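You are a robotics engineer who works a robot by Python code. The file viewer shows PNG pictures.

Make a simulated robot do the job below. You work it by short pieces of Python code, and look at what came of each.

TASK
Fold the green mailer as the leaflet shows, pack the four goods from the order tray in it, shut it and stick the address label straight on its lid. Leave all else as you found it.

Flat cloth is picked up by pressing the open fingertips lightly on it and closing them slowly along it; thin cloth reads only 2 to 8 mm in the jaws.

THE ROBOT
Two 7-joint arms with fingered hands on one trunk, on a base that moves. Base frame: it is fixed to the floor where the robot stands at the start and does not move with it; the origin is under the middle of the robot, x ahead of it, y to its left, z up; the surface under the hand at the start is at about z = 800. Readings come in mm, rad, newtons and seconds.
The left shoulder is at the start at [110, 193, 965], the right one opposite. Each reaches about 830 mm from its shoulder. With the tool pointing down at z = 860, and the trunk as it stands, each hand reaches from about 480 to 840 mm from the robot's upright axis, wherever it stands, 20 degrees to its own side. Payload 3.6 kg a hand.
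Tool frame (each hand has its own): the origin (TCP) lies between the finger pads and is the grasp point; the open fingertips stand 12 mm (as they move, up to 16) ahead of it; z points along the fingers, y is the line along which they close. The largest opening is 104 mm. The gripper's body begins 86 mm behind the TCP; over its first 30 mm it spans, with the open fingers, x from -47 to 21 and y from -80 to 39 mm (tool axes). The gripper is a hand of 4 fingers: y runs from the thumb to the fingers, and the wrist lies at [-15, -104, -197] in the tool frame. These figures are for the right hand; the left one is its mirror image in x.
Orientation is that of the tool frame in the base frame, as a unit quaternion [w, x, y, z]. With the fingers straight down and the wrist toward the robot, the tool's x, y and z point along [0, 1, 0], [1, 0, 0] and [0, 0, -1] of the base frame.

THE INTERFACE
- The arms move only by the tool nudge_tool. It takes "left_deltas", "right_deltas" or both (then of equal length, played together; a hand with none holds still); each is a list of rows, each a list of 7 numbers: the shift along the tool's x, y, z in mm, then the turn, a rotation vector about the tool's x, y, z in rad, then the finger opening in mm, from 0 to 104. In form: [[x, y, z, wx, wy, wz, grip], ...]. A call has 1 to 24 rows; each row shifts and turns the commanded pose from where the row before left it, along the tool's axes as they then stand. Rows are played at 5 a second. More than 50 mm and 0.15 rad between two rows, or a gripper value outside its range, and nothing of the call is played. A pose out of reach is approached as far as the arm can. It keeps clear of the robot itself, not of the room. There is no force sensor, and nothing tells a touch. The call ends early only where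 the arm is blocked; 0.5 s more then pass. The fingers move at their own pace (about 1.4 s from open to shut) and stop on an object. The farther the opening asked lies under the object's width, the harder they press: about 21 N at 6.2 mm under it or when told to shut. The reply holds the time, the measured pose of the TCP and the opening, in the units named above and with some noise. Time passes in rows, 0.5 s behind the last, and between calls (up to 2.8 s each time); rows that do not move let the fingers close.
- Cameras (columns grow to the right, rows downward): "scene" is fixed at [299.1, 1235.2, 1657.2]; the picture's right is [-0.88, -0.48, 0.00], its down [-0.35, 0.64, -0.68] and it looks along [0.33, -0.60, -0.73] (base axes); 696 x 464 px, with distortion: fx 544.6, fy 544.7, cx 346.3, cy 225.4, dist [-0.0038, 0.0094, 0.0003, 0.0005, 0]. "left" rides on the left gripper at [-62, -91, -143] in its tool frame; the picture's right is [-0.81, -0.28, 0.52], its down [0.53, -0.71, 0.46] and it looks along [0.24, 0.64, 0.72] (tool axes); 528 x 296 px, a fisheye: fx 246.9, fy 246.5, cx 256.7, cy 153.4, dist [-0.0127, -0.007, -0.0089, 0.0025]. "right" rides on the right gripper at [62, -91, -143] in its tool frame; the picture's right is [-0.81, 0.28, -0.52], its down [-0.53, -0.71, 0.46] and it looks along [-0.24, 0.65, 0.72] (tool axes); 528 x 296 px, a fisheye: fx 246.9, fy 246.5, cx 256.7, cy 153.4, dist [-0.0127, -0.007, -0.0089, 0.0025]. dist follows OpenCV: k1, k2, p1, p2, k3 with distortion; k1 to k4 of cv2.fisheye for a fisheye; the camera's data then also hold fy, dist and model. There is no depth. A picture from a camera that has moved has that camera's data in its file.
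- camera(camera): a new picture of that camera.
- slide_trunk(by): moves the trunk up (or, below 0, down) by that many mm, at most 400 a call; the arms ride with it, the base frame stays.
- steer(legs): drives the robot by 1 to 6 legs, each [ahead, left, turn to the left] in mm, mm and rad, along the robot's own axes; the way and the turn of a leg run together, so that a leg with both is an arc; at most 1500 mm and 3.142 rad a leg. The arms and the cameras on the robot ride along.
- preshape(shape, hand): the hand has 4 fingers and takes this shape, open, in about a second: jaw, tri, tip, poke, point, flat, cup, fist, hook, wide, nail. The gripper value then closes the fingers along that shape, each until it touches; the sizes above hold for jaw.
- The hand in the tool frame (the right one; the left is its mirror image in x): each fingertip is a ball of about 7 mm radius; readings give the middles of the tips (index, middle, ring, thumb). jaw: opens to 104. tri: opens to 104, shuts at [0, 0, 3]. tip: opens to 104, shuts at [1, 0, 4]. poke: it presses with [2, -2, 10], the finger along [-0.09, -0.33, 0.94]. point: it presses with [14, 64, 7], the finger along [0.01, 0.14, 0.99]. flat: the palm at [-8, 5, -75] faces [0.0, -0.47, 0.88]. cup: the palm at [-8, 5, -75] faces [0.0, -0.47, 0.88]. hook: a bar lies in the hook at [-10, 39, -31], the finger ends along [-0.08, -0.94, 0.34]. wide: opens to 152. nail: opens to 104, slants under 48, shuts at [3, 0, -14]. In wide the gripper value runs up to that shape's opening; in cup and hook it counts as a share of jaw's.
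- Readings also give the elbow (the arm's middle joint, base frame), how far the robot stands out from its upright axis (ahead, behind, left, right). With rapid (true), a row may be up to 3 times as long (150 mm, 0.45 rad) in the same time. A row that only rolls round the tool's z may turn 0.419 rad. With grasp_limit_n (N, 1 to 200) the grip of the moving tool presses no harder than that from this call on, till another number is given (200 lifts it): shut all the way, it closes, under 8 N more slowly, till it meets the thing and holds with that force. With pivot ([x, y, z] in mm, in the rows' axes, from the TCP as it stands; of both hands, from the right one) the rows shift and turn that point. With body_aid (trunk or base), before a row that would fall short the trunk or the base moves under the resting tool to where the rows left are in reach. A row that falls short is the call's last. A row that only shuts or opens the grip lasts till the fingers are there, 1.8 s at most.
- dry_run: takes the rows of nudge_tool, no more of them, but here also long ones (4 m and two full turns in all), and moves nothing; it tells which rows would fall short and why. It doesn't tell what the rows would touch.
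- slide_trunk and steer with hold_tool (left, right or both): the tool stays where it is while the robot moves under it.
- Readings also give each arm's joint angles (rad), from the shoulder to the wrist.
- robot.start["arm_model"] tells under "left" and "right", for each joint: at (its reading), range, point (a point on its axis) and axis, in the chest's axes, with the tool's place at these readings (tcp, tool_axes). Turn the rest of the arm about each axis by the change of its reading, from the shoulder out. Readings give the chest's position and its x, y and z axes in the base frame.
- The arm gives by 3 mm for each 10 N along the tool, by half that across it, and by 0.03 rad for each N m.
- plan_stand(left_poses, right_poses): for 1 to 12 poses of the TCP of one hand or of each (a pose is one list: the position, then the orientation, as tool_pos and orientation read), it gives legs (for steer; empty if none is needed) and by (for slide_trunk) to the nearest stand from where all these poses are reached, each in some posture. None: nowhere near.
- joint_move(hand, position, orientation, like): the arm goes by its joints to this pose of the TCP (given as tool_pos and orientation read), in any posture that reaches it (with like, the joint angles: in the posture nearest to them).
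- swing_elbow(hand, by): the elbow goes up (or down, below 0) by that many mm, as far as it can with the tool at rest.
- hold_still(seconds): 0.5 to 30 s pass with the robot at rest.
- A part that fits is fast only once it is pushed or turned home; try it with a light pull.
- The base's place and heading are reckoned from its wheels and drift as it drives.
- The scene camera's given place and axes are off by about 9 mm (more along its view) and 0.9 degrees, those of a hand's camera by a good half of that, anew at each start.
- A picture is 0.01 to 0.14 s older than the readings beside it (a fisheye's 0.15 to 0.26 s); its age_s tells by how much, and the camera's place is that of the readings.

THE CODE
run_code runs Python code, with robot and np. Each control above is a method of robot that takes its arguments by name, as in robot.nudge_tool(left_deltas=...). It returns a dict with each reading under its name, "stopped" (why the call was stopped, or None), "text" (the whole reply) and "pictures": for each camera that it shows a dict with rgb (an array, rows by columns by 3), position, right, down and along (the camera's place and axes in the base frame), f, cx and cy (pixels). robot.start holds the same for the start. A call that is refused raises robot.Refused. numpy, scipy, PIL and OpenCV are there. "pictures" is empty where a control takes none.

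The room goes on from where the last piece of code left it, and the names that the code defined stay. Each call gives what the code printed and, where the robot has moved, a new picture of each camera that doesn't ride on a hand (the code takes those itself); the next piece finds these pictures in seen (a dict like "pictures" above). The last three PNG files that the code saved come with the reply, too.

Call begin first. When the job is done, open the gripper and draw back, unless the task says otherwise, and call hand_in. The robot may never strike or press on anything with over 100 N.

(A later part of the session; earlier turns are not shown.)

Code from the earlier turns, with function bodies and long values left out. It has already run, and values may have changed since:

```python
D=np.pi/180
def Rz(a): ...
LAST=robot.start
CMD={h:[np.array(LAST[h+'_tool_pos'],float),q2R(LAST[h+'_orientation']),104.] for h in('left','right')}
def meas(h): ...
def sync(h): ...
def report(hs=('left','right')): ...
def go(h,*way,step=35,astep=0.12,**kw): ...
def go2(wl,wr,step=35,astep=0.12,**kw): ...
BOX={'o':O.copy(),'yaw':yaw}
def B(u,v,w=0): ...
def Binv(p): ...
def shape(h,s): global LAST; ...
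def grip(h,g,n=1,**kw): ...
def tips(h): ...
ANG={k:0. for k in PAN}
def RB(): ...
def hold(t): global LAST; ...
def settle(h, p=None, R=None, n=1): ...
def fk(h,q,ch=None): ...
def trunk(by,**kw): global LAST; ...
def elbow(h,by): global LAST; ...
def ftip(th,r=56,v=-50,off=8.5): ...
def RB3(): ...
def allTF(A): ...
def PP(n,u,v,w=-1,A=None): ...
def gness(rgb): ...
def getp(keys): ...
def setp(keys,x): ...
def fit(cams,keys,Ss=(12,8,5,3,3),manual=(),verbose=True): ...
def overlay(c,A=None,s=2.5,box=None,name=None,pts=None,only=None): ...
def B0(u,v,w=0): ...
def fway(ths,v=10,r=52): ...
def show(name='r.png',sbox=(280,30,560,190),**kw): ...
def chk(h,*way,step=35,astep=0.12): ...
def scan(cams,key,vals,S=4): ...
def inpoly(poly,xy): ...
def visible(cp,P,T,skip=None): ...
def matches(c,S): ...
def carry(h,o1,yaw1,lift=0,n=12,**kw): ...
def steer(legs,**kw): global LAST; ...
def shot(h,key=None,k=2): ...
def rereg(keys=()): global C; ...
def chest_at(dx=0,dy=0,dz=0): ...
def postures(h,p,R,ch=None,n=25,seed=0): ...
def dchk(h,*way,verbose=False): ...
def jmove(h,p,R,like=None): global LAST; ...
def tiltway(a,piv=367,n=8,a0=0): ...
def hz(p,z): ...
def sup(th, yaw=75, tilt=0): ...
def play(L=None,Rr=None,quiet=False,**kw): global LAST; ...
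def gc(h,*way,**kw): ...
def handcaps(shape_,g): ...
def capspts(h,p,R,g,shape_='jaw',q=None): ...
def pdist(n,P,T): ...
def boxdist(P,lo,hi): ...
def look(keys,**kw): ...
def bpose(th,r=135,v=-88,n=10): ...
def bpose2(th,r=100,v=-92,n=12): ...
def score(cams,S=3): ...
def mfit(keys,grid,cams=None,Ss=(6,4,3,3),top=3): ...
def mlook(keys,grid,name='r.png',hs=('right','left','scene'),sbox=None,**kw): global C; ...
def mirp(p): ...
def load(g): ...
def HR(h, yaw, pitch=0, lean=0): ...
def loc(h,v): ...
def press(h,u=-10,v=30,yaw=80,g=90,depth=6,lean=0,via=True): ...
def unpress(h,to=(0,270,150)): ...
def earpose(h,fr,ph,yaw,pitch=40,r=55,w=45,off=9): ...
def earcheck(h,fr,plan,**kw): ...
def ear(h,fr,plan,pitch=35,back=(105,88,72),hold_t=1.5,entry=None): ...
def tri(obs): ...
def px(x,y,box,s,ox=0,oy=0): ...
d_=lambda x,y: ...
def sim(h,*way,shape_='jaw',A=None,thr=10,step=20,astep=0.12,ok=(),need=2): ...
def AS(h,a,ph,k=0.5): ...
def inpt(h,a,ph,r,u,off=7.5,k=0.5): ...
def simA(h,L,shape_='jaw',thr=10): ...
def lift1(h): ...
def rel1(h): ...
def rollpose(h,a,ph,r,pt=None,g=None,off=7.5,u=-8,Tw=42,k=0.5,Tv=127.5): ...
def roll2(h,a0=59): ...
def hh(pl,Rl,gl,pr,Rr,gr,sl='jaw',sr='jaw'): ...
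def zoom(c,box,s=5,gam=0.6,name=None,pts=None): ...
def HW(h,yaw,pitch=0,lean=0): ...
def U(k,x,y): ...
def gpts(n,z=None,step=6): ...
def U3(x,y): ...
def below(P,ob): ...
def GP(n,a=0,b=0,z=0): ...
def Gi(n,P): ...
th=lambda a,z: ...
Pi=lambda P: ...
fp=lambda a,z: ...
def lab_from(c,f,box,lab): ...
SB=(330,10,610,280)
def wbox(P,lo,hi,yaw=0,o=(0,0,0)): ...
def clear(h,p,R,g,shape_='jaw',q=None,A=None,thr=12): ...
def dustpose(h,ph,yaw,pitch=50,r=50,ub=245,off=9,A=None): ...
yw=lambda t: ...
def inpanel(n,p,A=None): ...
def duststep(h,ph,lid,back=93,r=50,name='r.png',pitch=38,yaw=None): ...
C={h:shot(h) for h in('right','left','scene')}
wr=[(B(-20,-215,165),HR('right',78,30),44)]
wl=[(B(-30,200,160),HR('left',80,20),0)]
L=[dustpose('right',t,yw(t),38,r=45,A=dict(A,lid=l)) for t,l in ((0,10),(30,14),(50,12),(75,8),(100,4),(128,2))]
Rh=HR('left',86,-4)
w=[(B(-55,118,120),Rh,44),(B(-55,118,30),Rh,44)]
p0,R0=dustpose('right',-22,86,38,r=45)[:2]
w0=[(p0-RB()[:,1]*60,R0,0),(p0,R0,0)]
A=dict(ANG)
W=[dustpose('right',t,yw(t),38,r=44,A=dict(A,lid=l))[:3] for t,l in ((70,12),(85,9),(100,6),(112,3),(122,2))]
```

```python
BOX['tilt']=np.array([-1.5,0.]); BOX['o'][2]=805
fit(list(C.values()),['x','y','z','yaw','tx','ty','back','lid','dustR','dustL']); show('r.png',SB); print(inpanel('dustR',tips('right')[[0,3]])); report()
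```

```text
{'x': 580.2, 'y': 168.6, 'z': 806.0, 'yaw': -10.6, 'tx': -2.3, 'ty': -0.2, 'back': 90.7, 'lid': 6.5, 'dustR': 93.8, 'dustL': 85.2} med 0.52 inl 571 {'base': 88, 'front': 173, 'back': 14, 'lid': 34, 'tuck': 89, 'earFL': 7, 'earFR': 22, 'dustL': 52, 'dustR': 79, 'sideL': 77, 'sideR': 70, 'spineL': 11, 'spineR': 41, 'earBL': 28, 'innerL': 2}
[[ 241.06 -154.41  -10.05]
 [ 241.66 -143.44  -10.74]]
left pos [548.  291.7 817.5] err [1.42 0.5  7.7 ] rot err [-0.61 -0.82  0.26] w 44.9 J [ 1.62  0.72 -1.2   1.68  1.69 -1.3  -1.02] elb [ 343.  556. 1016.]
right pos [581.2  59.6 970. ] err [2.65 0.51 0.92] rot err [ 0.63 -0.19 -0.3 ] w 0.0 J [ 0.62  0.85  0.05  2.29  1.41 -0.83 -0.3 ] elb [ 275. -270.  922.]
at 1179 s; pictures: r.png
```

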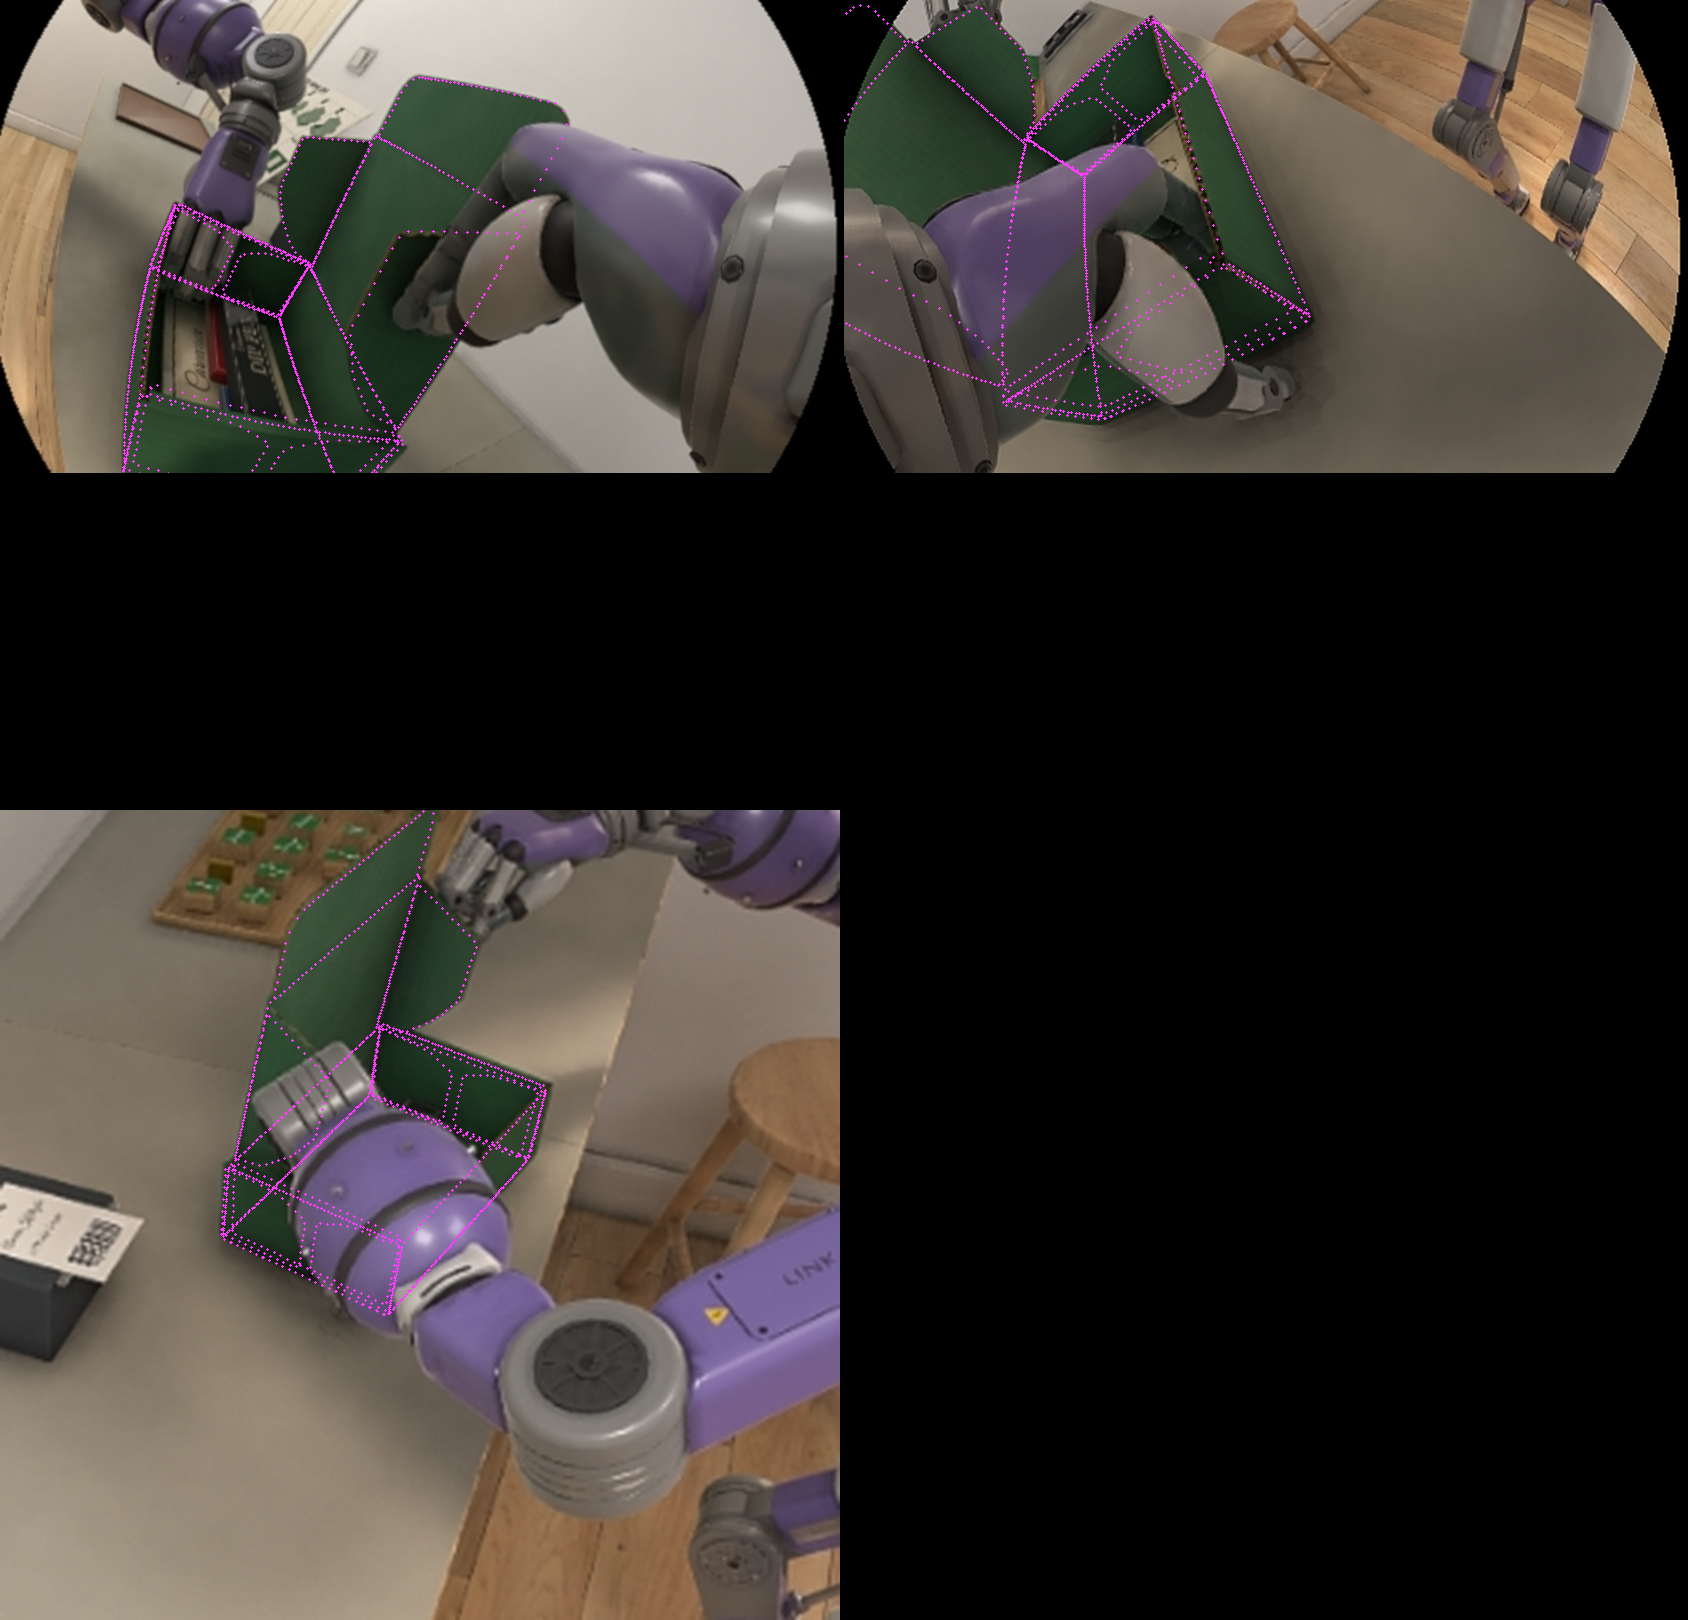

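```python
go('right',(CMD['right'][0]+RB()@[0,-14,0],None),step=5,quiet=True)
go('right',(CMD['right'][0]+RB()@[0,-22,0],None),step=8,quiet=True)
go('left',(CMD['left'][0]+[0,0,-3],None)); hold(0.5)
BOX['tilt']=np.zeros(2); BOX['o'][2]=802.3
mlook(['x','y','yaw','back','lid','dustR','dustL'],{'dustR':np.arange(55,85,5),'lid':[0,4,8]},name='a.png'); print(inpanel('dustR',tips('right')[[0,3]]))
A=dict(ANG); A['back']=90
W=[dustpose('right',t,72,38,r=53,ub=238,A=dict(A,lid=l))[:3] for t,l in ((60,5),(75,8),(90,7),(105,5),(118,3))]
assert dchk('right',*W)
go('right',*W,step=8,astep=0.06); hold(0.5)
mlook(['x','y','z','yaw','tx','back','lid','dustR','dustL'],{'dustR':np.arange(95,135,5),'lid':[-4,0,4,8]}); print(inpanel('dustR',tips('right')[[0,3]]))
```

```text
left pos [548.2 288.1 816.1] err [ 1.62 -3.1   9.3 ] rot err [-0.94 -0.56 -0.08] w 43.2 J [ 1.62  0.71 -1.2   1.67  1.7  -1.3  -1.03] elb [ 343.  552. 1014.]
{'x': 580.9, 'y': 167.1, 'yaw': -9.9, 'back': 91.0, 'lid': 1.6, 'dustR': 71.1, 'dustL': 83.3} med 0.65 inl 553 {'base': 105, 'front': 170, 'back': 13, 'lid': 34, 'tuck': 88, 'earFL': 7, 'earBR': 5, 'dustL': 53, 'dustR': 85, 'sideL': 75, 'sideR': 100, 'spineL': 11, 'spineR': 43, 'earFR': 21, 'earBL': 26, 'innerL': 1}
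[[ 245.3  -174.44  -16.29]
 [ 246.74 -164.11  -20.5 ]]
right pos [586.9  69.5 961. ] err [1.05 0.96 0.19] rot err [ 0.58 -0.35 -0.31] w 0.0 J [ 0.69  0.83 -0.02  2.2   1.53 -0.86 -0.46] elb [ 287. -258.  919.]
{'x': 583.7, 'y': 168.7, 'z': 802.3, 'yaw': -8.8, 'tx': -0.7, 'back': 89.6, 'lid': 1.1, 'dustR': 111.7, 'dustL': 82.9} med 0.59 inl 552 {'base': 82, 'front': 158, 'back': 15, 'lid': 47, 'tuck': 76, 'earFL': 5, 'earFR': 22, 'earBR': 2, 'dustL': 53, 'dustR': 70, 'sideL': 78, 'sideR': 69, 'spineL': 12, 'spineR': 43, 'earBL': 21, 'innerL': 1}
[[ 233.25 -167.87  -17.54]
 [ 235.1  -157.58  -13.39]]
at 1197 s; pictures: scene, a.png, r.png
```

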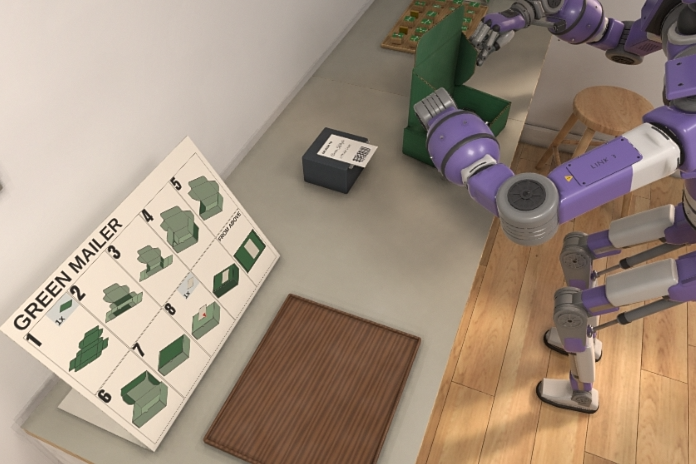

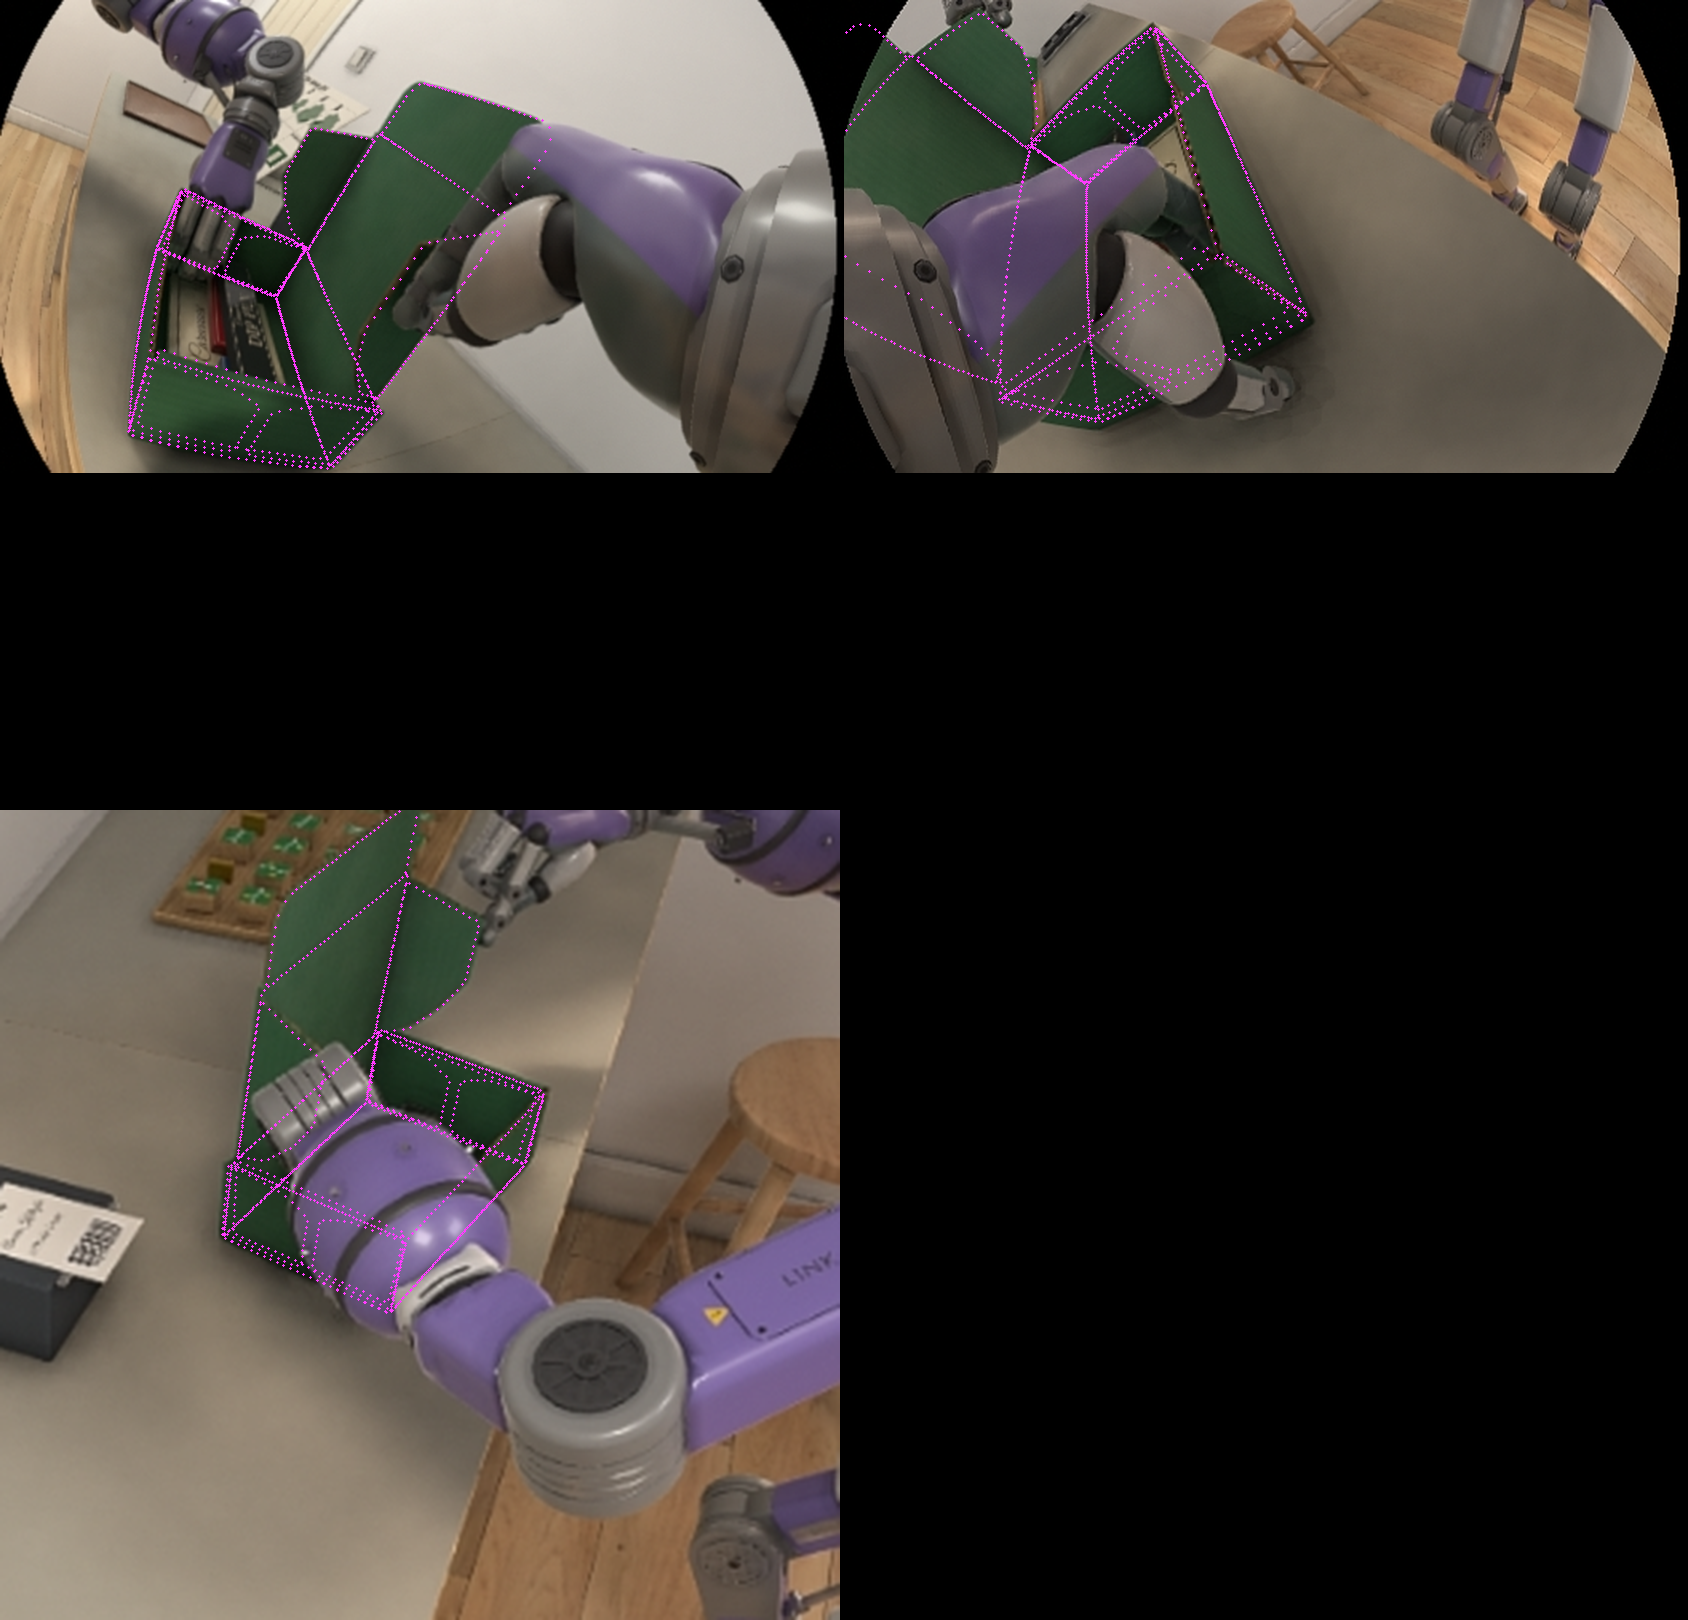

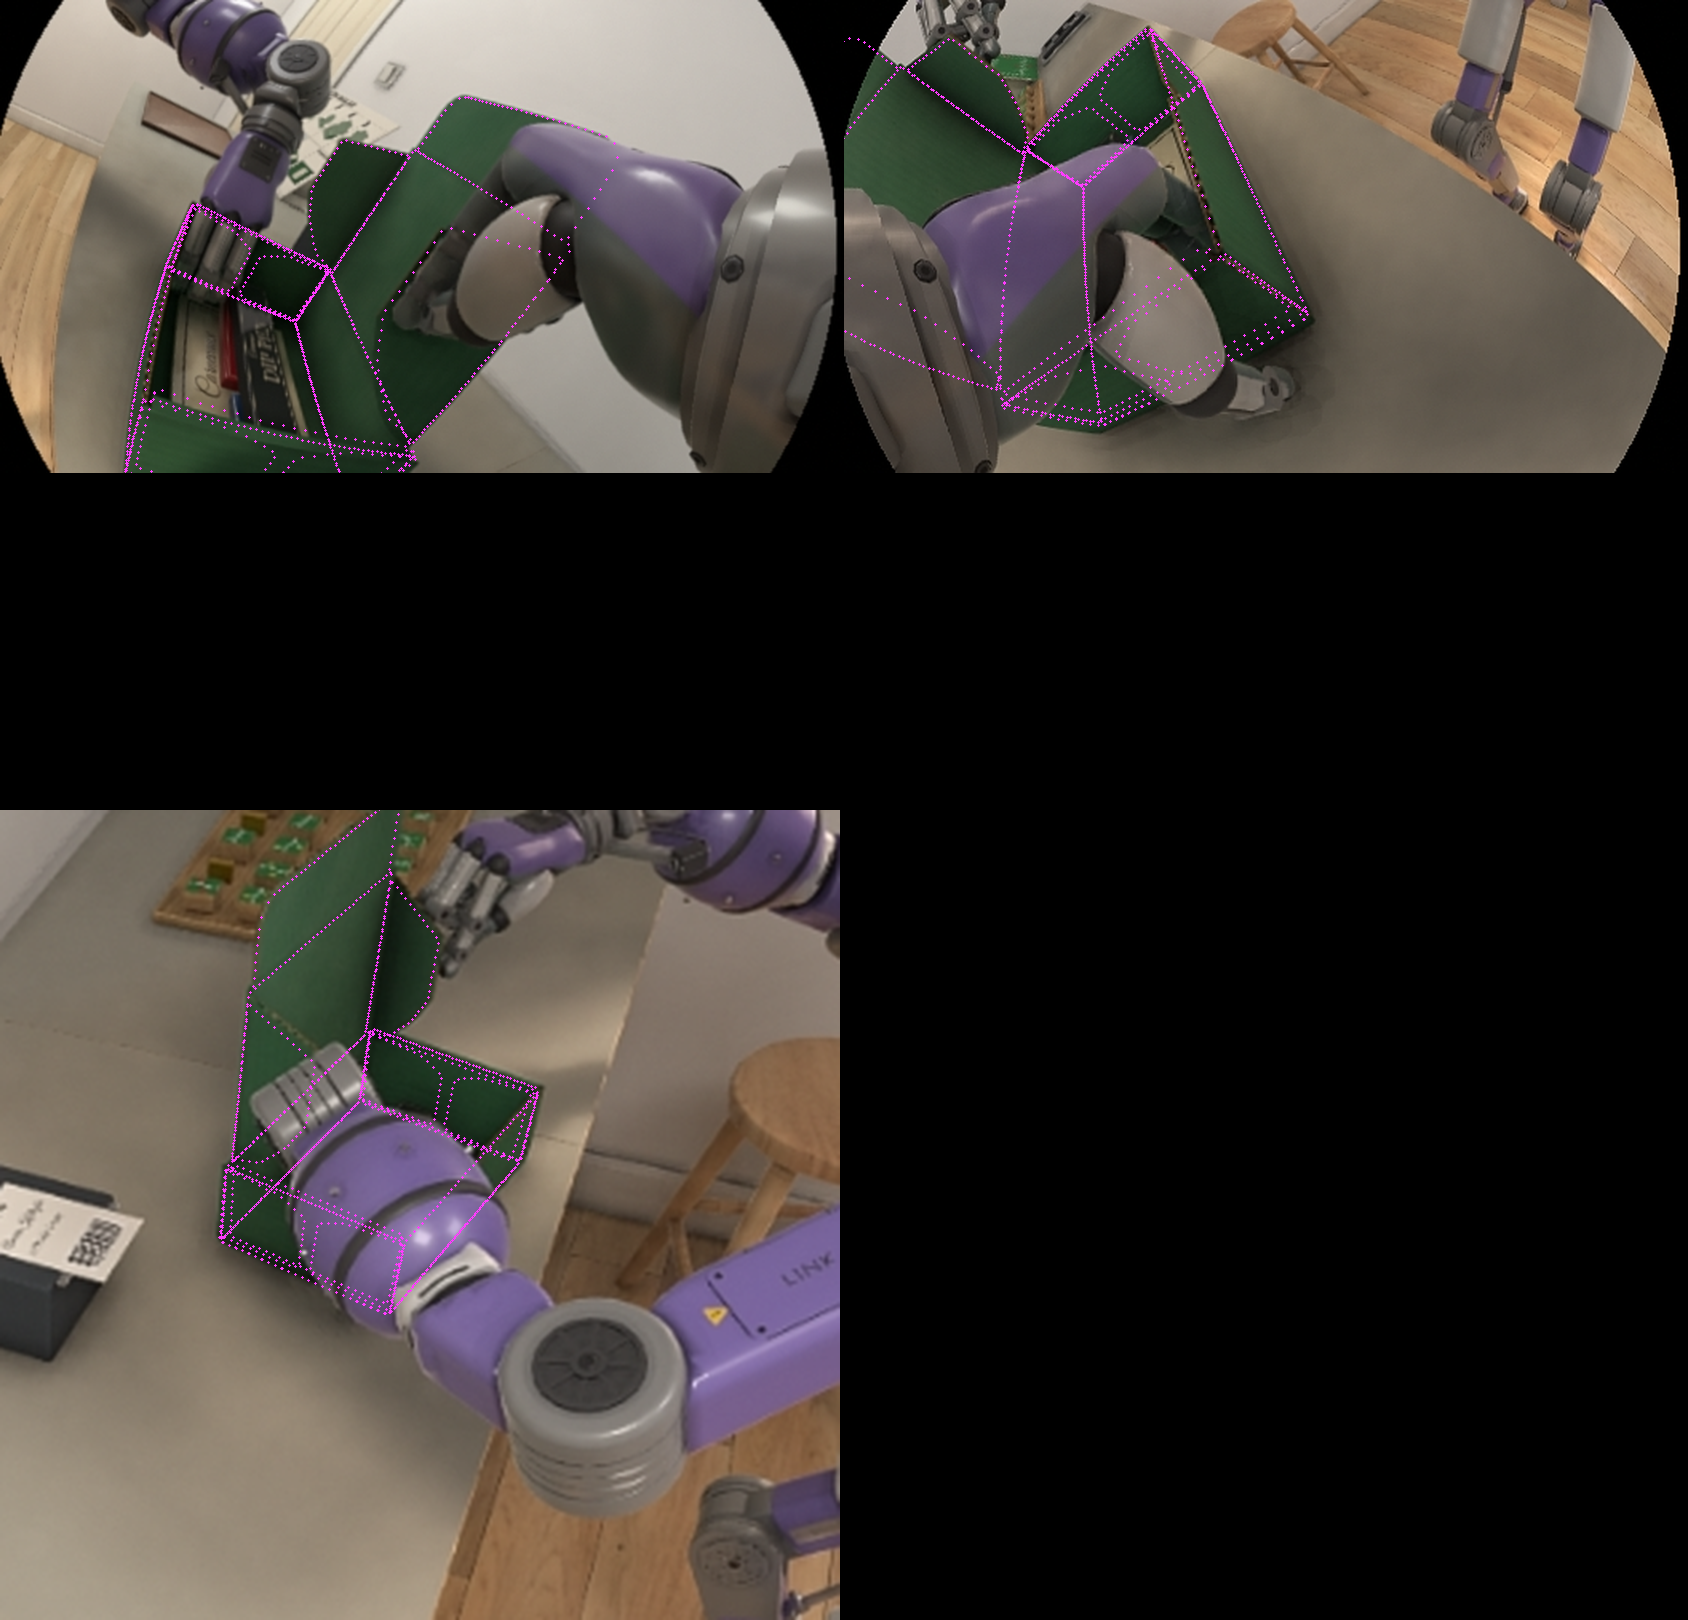

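```python
go('right',(CMD['right'][0]+RB()@[5,8,0],None),step=4); hold(1.5)
mlook(['x','y','z','yaw','tx','back','lid','dustR'],{'dustR':np.arange(110,135,5),'lid':[-4,0,4]},name='a.png')
BOX['tilt']=np.zeros(2); BOX['o'][2]=802.3
A=dict(ANG); A['back']=90; A['lid']=2
go('right',*[dustpose('right',t,72,38,r=53,ub=238,A=A)[:3] for t in (110,95,80,65)],step=8,astep=0.06,quiet=True)
go('right',(CMD['right'][0]+RB()@[-15,-45,10],None),quiet=True)
go('left',(CMD['left'][0]+[0,0,26],None),step=7,quiet=True); sync('left'); CMD['left'][2]=44
go('left',(B(-55,118,115),None),quiet=True)
ANG['dustR']=92
wl=[(B(-90,190,190),HR('left',55,20),44)]; sim('left',*wl); gc('left',*wl); hold(0.5)
mlook(['x','y','yaw','back','lid','dustR','dustL','front'],{'dustR':np.arange(80,105,5),'dustL':np.arange(80,100,5)})
```

```text
right pos [592.2  75.8 961.9] err [0.18 0.12 1.09] rot err [ 0.58 -0.35 -0.31] w 0.0 J [ 0.73  0.82 -0.06  2.18  1.5  -0.86 -0.45] elb [ 296. -258.  917.]
{'x': 583.9, 'y': 168.4, 'z': 802.2, 'yaw': -8.8, 'tx': -0.5, 'back': 89.6, 'lid': -0.0, 'dustR': 122.7} med 0.54 inl 523 {'base': 69, 'front': 125, 'back': 15, 'lid': 51, 'tuck': 74, 'earFR': 22, 'dustL': 53, 'dustR': 71, 'sideL': 73, 'sideR': 68, 'spineL': 13, 'spineR': 47, 'earFL': 1, 'earBL': 20, 'innerL': 1}
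left clear {}
left pos [525.8 369.4 991.7] err [ 1.8  -0.48 -0.6 ] rot err [-0.24  0.08 -0.17] w 44.3 J [ 1.54  1.26 -0.83  2.    2.08 -0.98 -0.7 ] elb [ 208.  644. 1078.]
{'x': 584.8, 'y': 169.0, 'yaw': -8.6, 'back': 90.7, 'lid': -1.5, 'dustR': 94.8, 'dustL': 89.7, 'front': 86.9} med 0.6 inl 654 {'base': 164, 'front': 138, 'back': 17, 'lid': 52, 'tuck': 121, 'earFL': 14, 'earFR': 23, 'earBR': 10, 'dustL': 67, 'dustR': 66, 'sideL': 117, 'sideR': 80, 'spineL': 23, 'spineR': 27, 'earBL': 36, 'innerL': 2}
at 1222 s; pictures: scene, a.png, r.png
```

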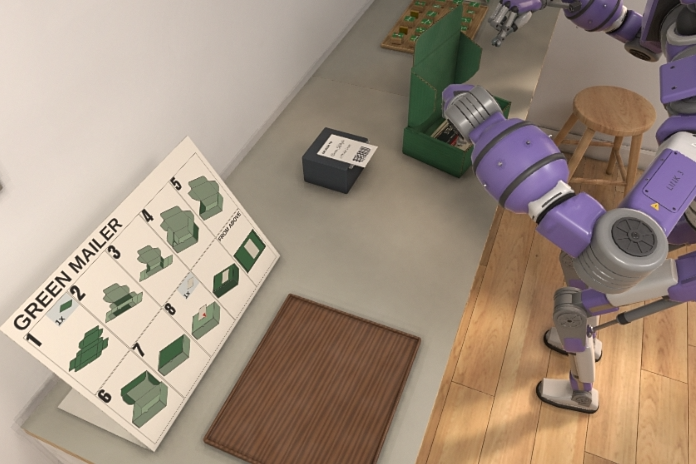

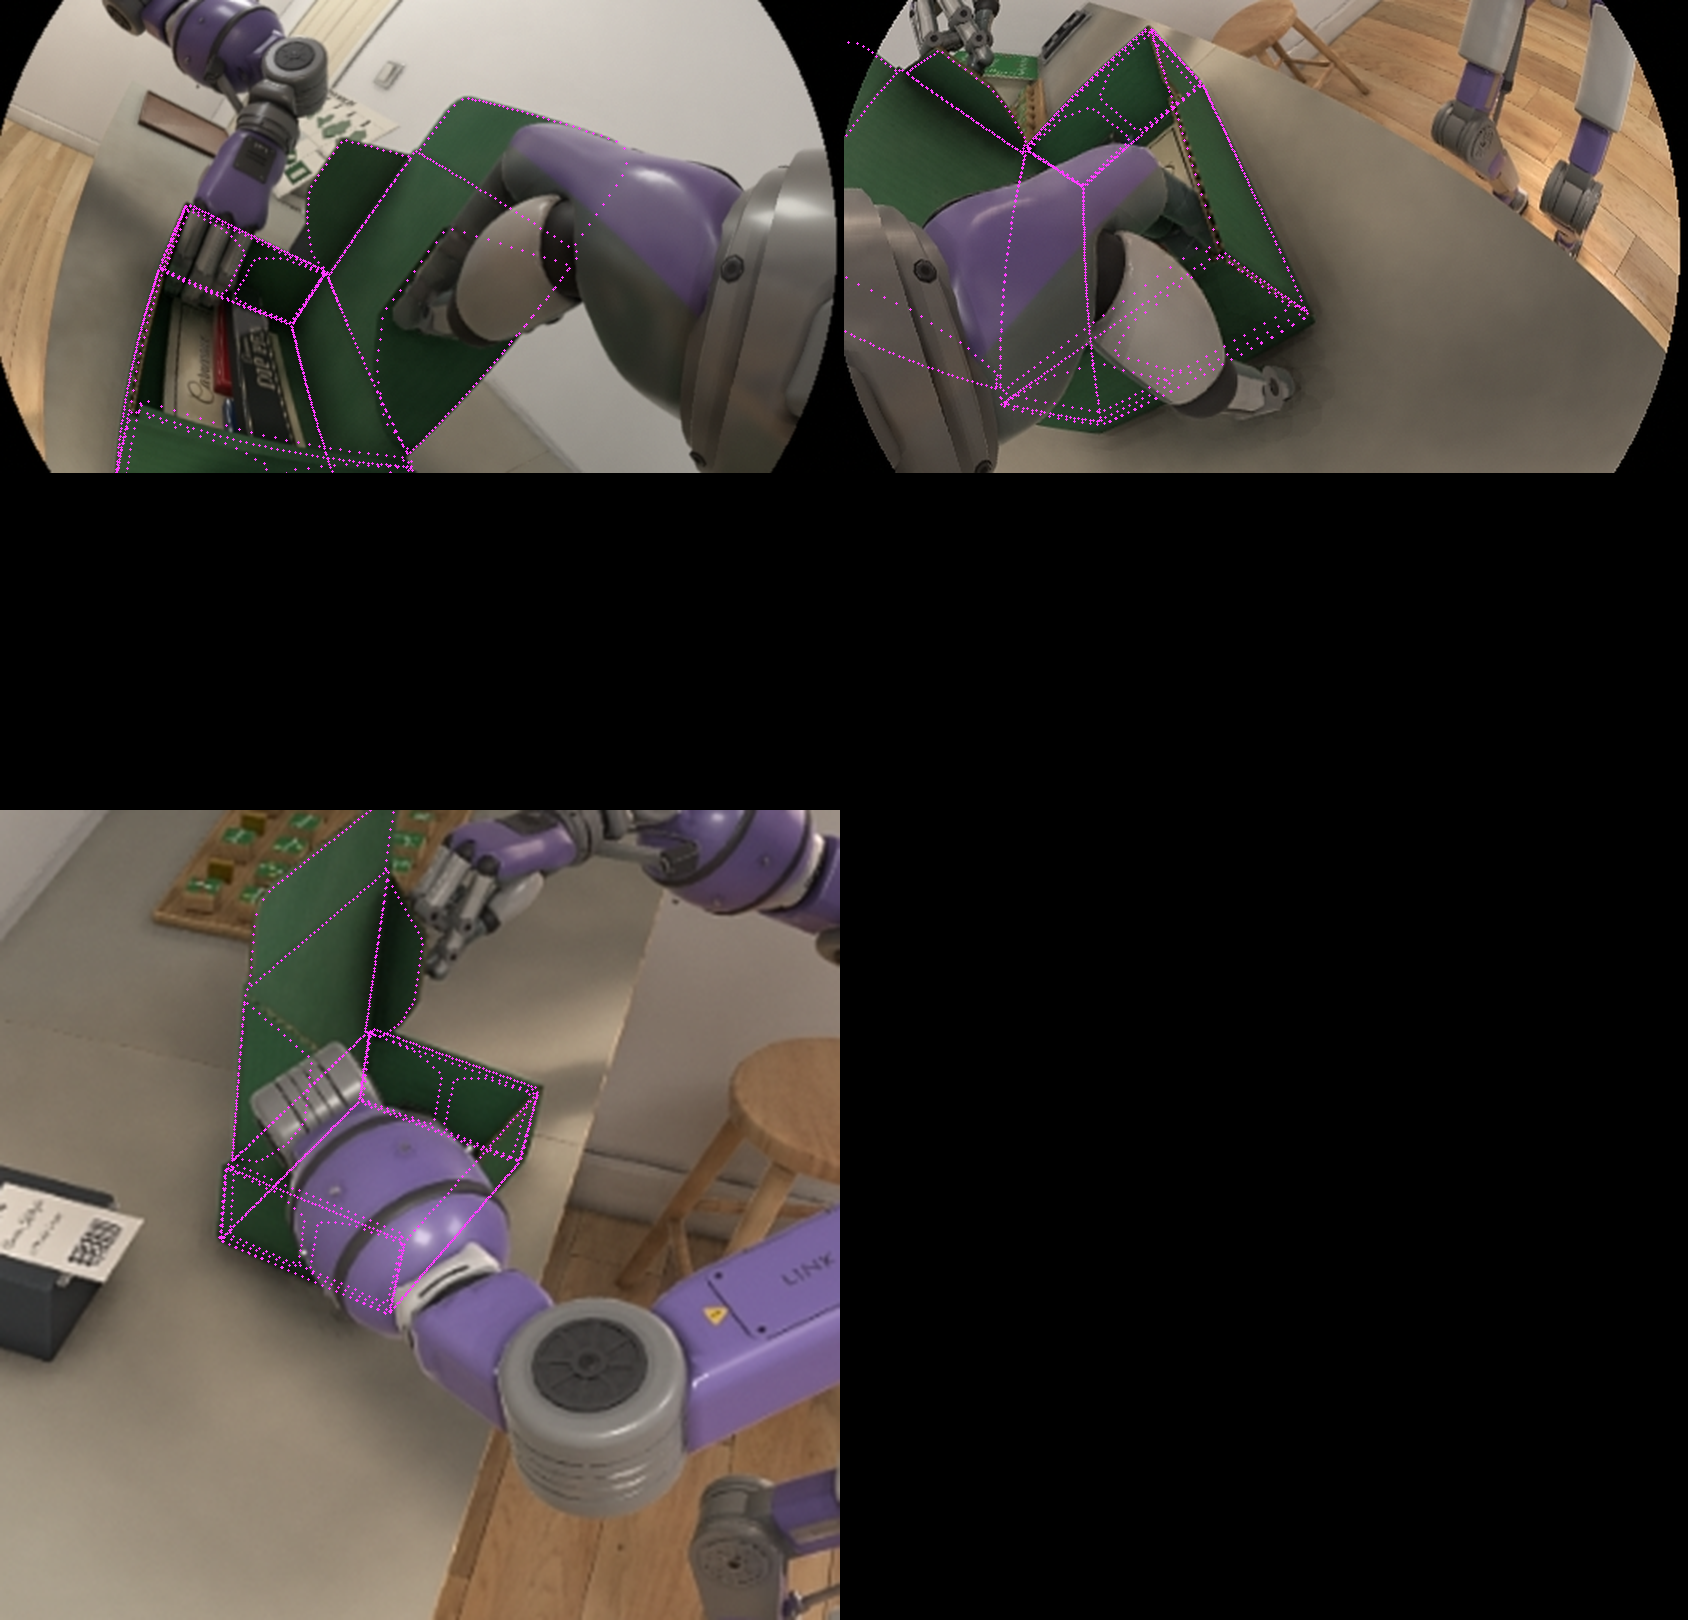

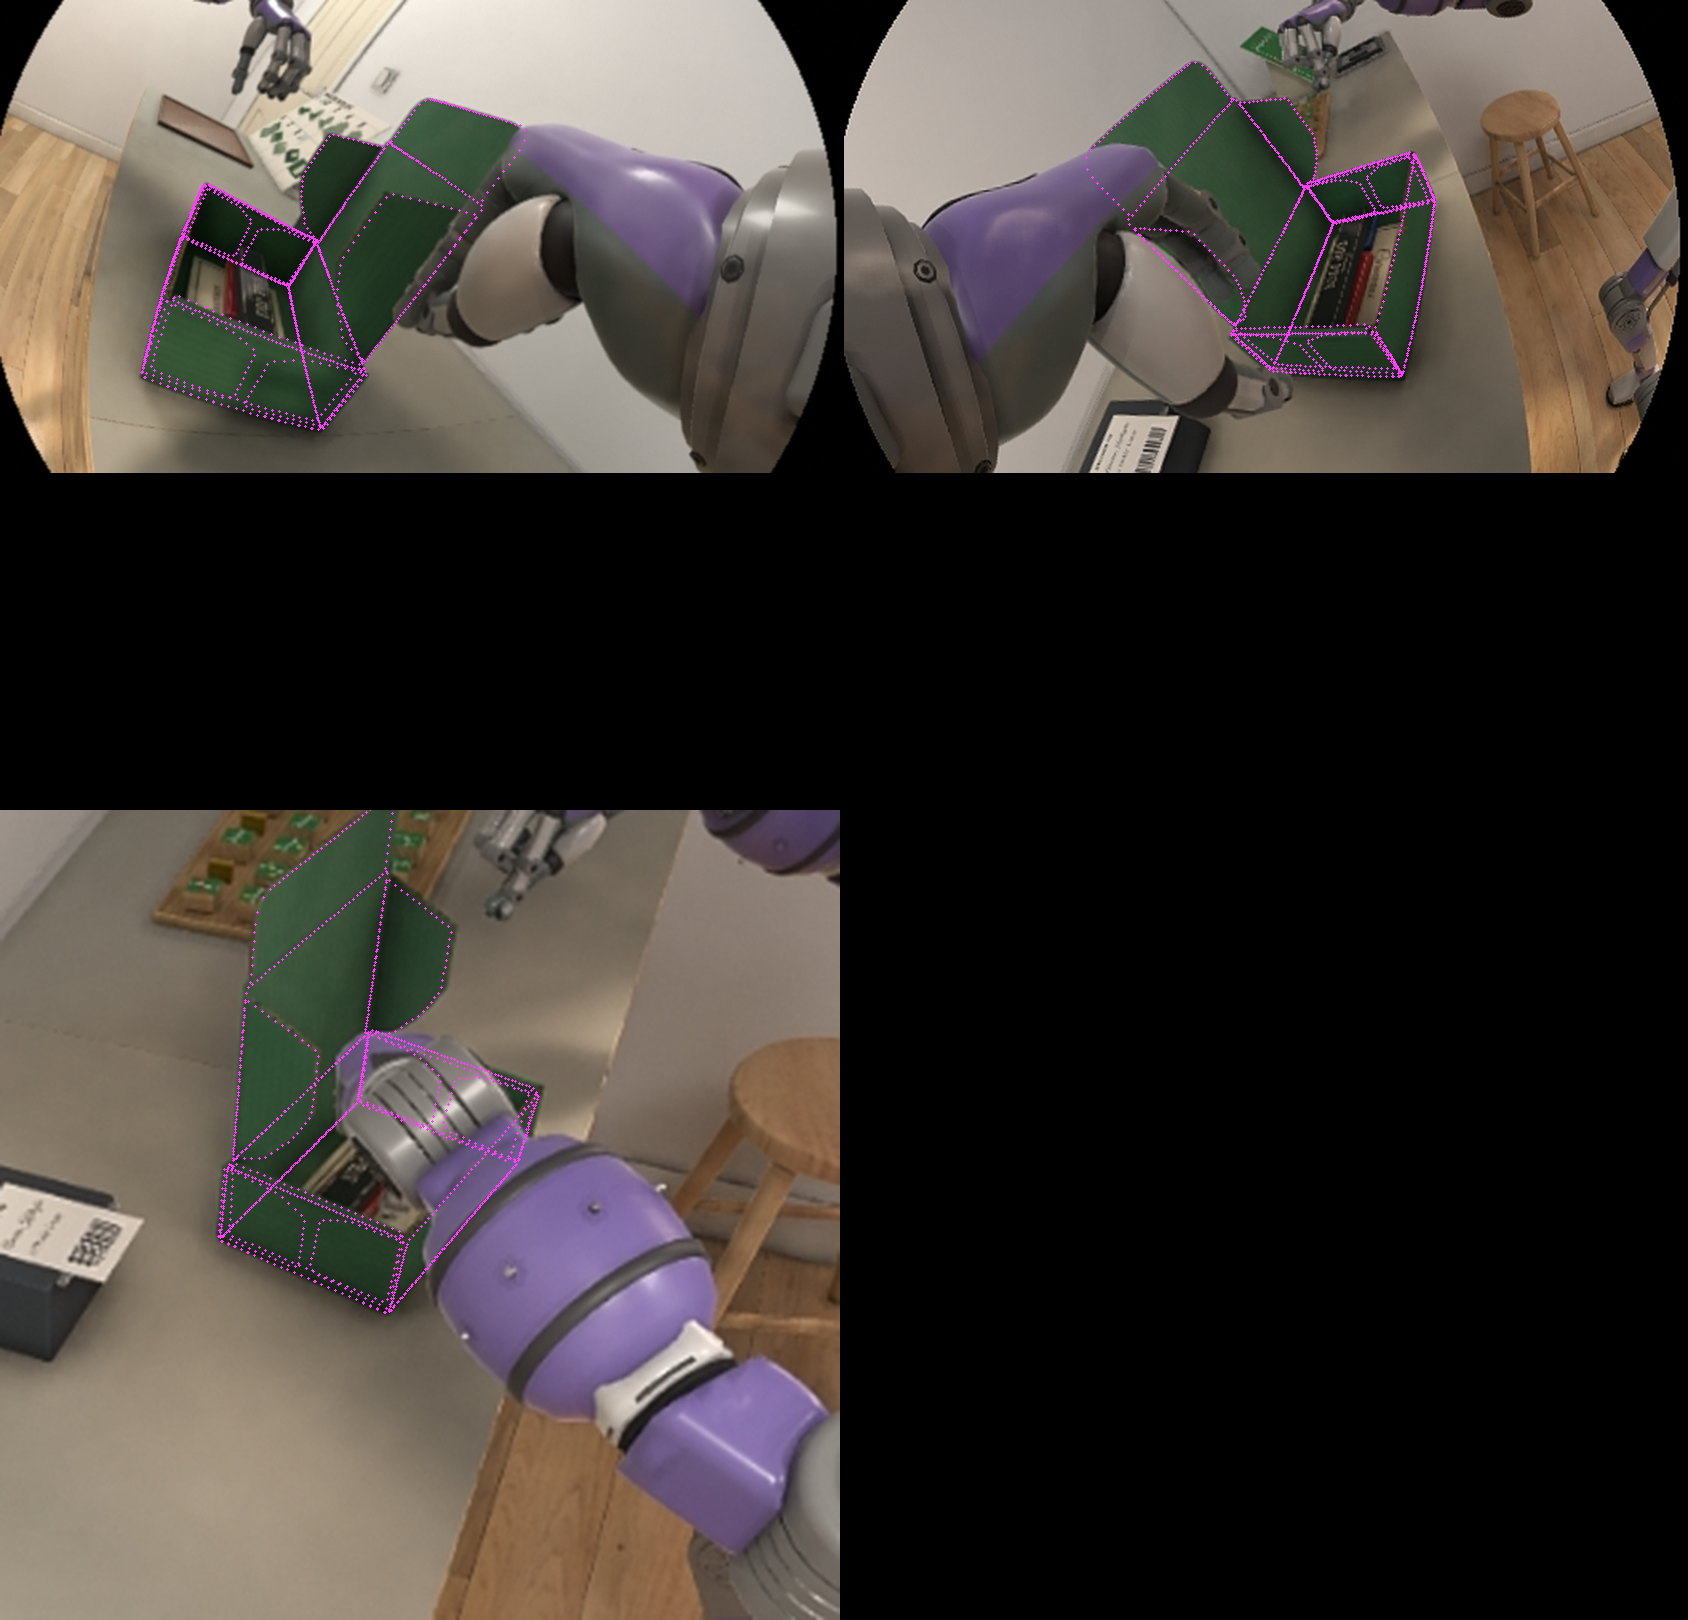

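```python
q=np.array(LAST['right_joint angles']); pts=fk('right',q)[2]; print(np.round(pts))
for j4 in (0.5,1.0,2.0,2.3,2.5):
    q2=q.copy(); q2[3]=j4; P=fk('right',q2)[2]; print(j4,np.linalg.norm(P[5]-P[1]).round())
print([j['range'] for j in robot.start['arm_model']['right']['joints']] if 'joints' in robot.start['arm_model']['right'] else robot.start['arm_model']['right'])
print(LAST['robot x, y, heading'],LAST['chest position'],LAST['trunk travel left (down, up)'])
```

```text
[[ 187.   27. 1123.]
 [ 196.  -40. 1123.]
 [ 202. -113. 1064.]
 [ 243. -285.  933.]
 [ 334. -275.  965.]
 [ 492. -210. 1060.]
 [ 516. -162. 1046.]]
0.5 596.0
1.0 555.0
2.0 374.0
2.3 299.0
2.5 246.0
{'at': [2.69374, 0.37176, -1.09781, 2.04762, 1.56382, -2.0101, 1.62543], 'range': [[-1.15192, 2.96706], [-0.40143, 2.56563], [-2.56563, 2.56563], [0.03491, 2.51327], [-2.86234, 2.86234], [-2.00713, 2.00713], [-3.00197, 3.00197]], 'point': [[20.0, -124.6, 0.0], [20.0, -192.6, 0.0], [57.8, -226.6, 78.6], [138.0, -281.7, 276.3], [105.6, -196.8, 309.1], [22.2, -19.8, 318.6], [75.8, -19.8, 306.0]], 'axis': [[0.0, -1.0, 0.0], [0.9014, 0.0, -0.433], [0.4034, -0.3632, 0.8399], [-0.8741, -0.4244, 0.2363], [-0.4256, 0.9036, 0.0487], [0.2281, 0.0551, 0.9721], [0.9736, 0.0003, -0.2284]], 'slides': [False, False, False, False, False, False, False], 'tcp': [228.7, -4.8, 233.9], 'tool_axes': [[-0.0004, 1.0, -0.0004], [0.7683, 0.0005, 0.64], [0.64, -0.0001, -0.7683]]}
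[94.9, 140.6, 0.137] [152.5, 147.9, 1133.7] [-356.0, 180.0]
at 1222 s; pictures: none, as the robot has not moved
```

```python
wr=[(B(-40,-200,200),HR('right',60,25),0)]; sim('right',*wr,shape_='tip'); gc('right',*wr,quiet=True)
tgt=B(-600,100)[:2]; bx,by,bh=LAST['robot x, y, heading']; d=(np.r_[tgt-[bx,by],0]@Rz(bh/D))[:2]; print(tgt,d)
steer([[-100,0,0],[float(d[0]+100),float(d[1]),0],[0,0,float(BOX['yaw']*D-bh)]])
print(Binv(meas('left')[0]),Binv(meas('right')[0]))
shape('right','jaw'); grip('right',60)
wl=[(B(-60,250,190),HR('left',65,25),44)]; wr=[(B(-110,-90,260),HR('right',25,15),60)]
sim('left',*wl); sim('right',*wr); print(dchk('left',*wl),dchk('right',*wr)); go2(wl,wr); hold(0.5)
rereg(['front','back','lid','dustL','dustR']); show('r.png',SB)
bx,by,bh=LAST['robot x, y, heading']; print(Binv([bx,by,802]),bh/D,BOX)
```

```text
right clear {}
[  6.44 357.45] [-58.02 226.9 ]
steer None [5.7, 355.0, -0.147]
[-142.42  270.23  188.5 ] [-201.12 -118.18  197.9 ]
left clear {}
right clear {}
True True
left pos [562.5 426.  991. ] err [-0.28  0.8  -1.3 ] rot err [ 0.    0.09 -0.06] w 44.3 J [ 1.58  1.05 -0.85  1.78  1.95 -0.93 -0.65] elb [ 306.  770. 1050.]
right pos [ 461.1   95.6 1063.2] err [-1.5  -0.87  0.9 ] rot err [ 0.22  0.35 -0.4 ] w 60.0 J [ 0.28  2.06  0.46  2.27  1.45 -0.61  0.76] elb [  83. -120. 1267.]
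{'x': 584.9, 'y': 165.8, 'yaw': -9.3} med 0.33 inl 212 {'base': 25, 'front': 36, 'lid': 18, 'tuck': 42, 'earFR': 10, 'dustL': 12, 'dustR': 29, 'sideR': 31, 'spineR': 20}
{'x': 584.2, 'y': 171.1, 'yaw': -8.0, 'front': 87.4, 'back': 89.3, 'lid': 1.4, 'dustL': 89.0, 'dustR': 94.8} med 0.57 inl 558 {'base': 105, 'front': 179, 'back': 9, 'lid': 18, 'tuck': 71, 'earFL': 17, 'earFR': 21, 'earBL': 11, 'dustL': 47, 'dustR': 21, 'sideL': 73, 'sideR': 66, 'spineL': 23, 'spineR': 45}
[-598.55  101.06   -0.3 ] -8.422479588423101 {'o': array([584.21, 171.13, 802.3 ]), 'yaw': -8.048498316985162, 'tilt': array([0., 0.])}
at 1235 s; pictures: scene, r.png
```

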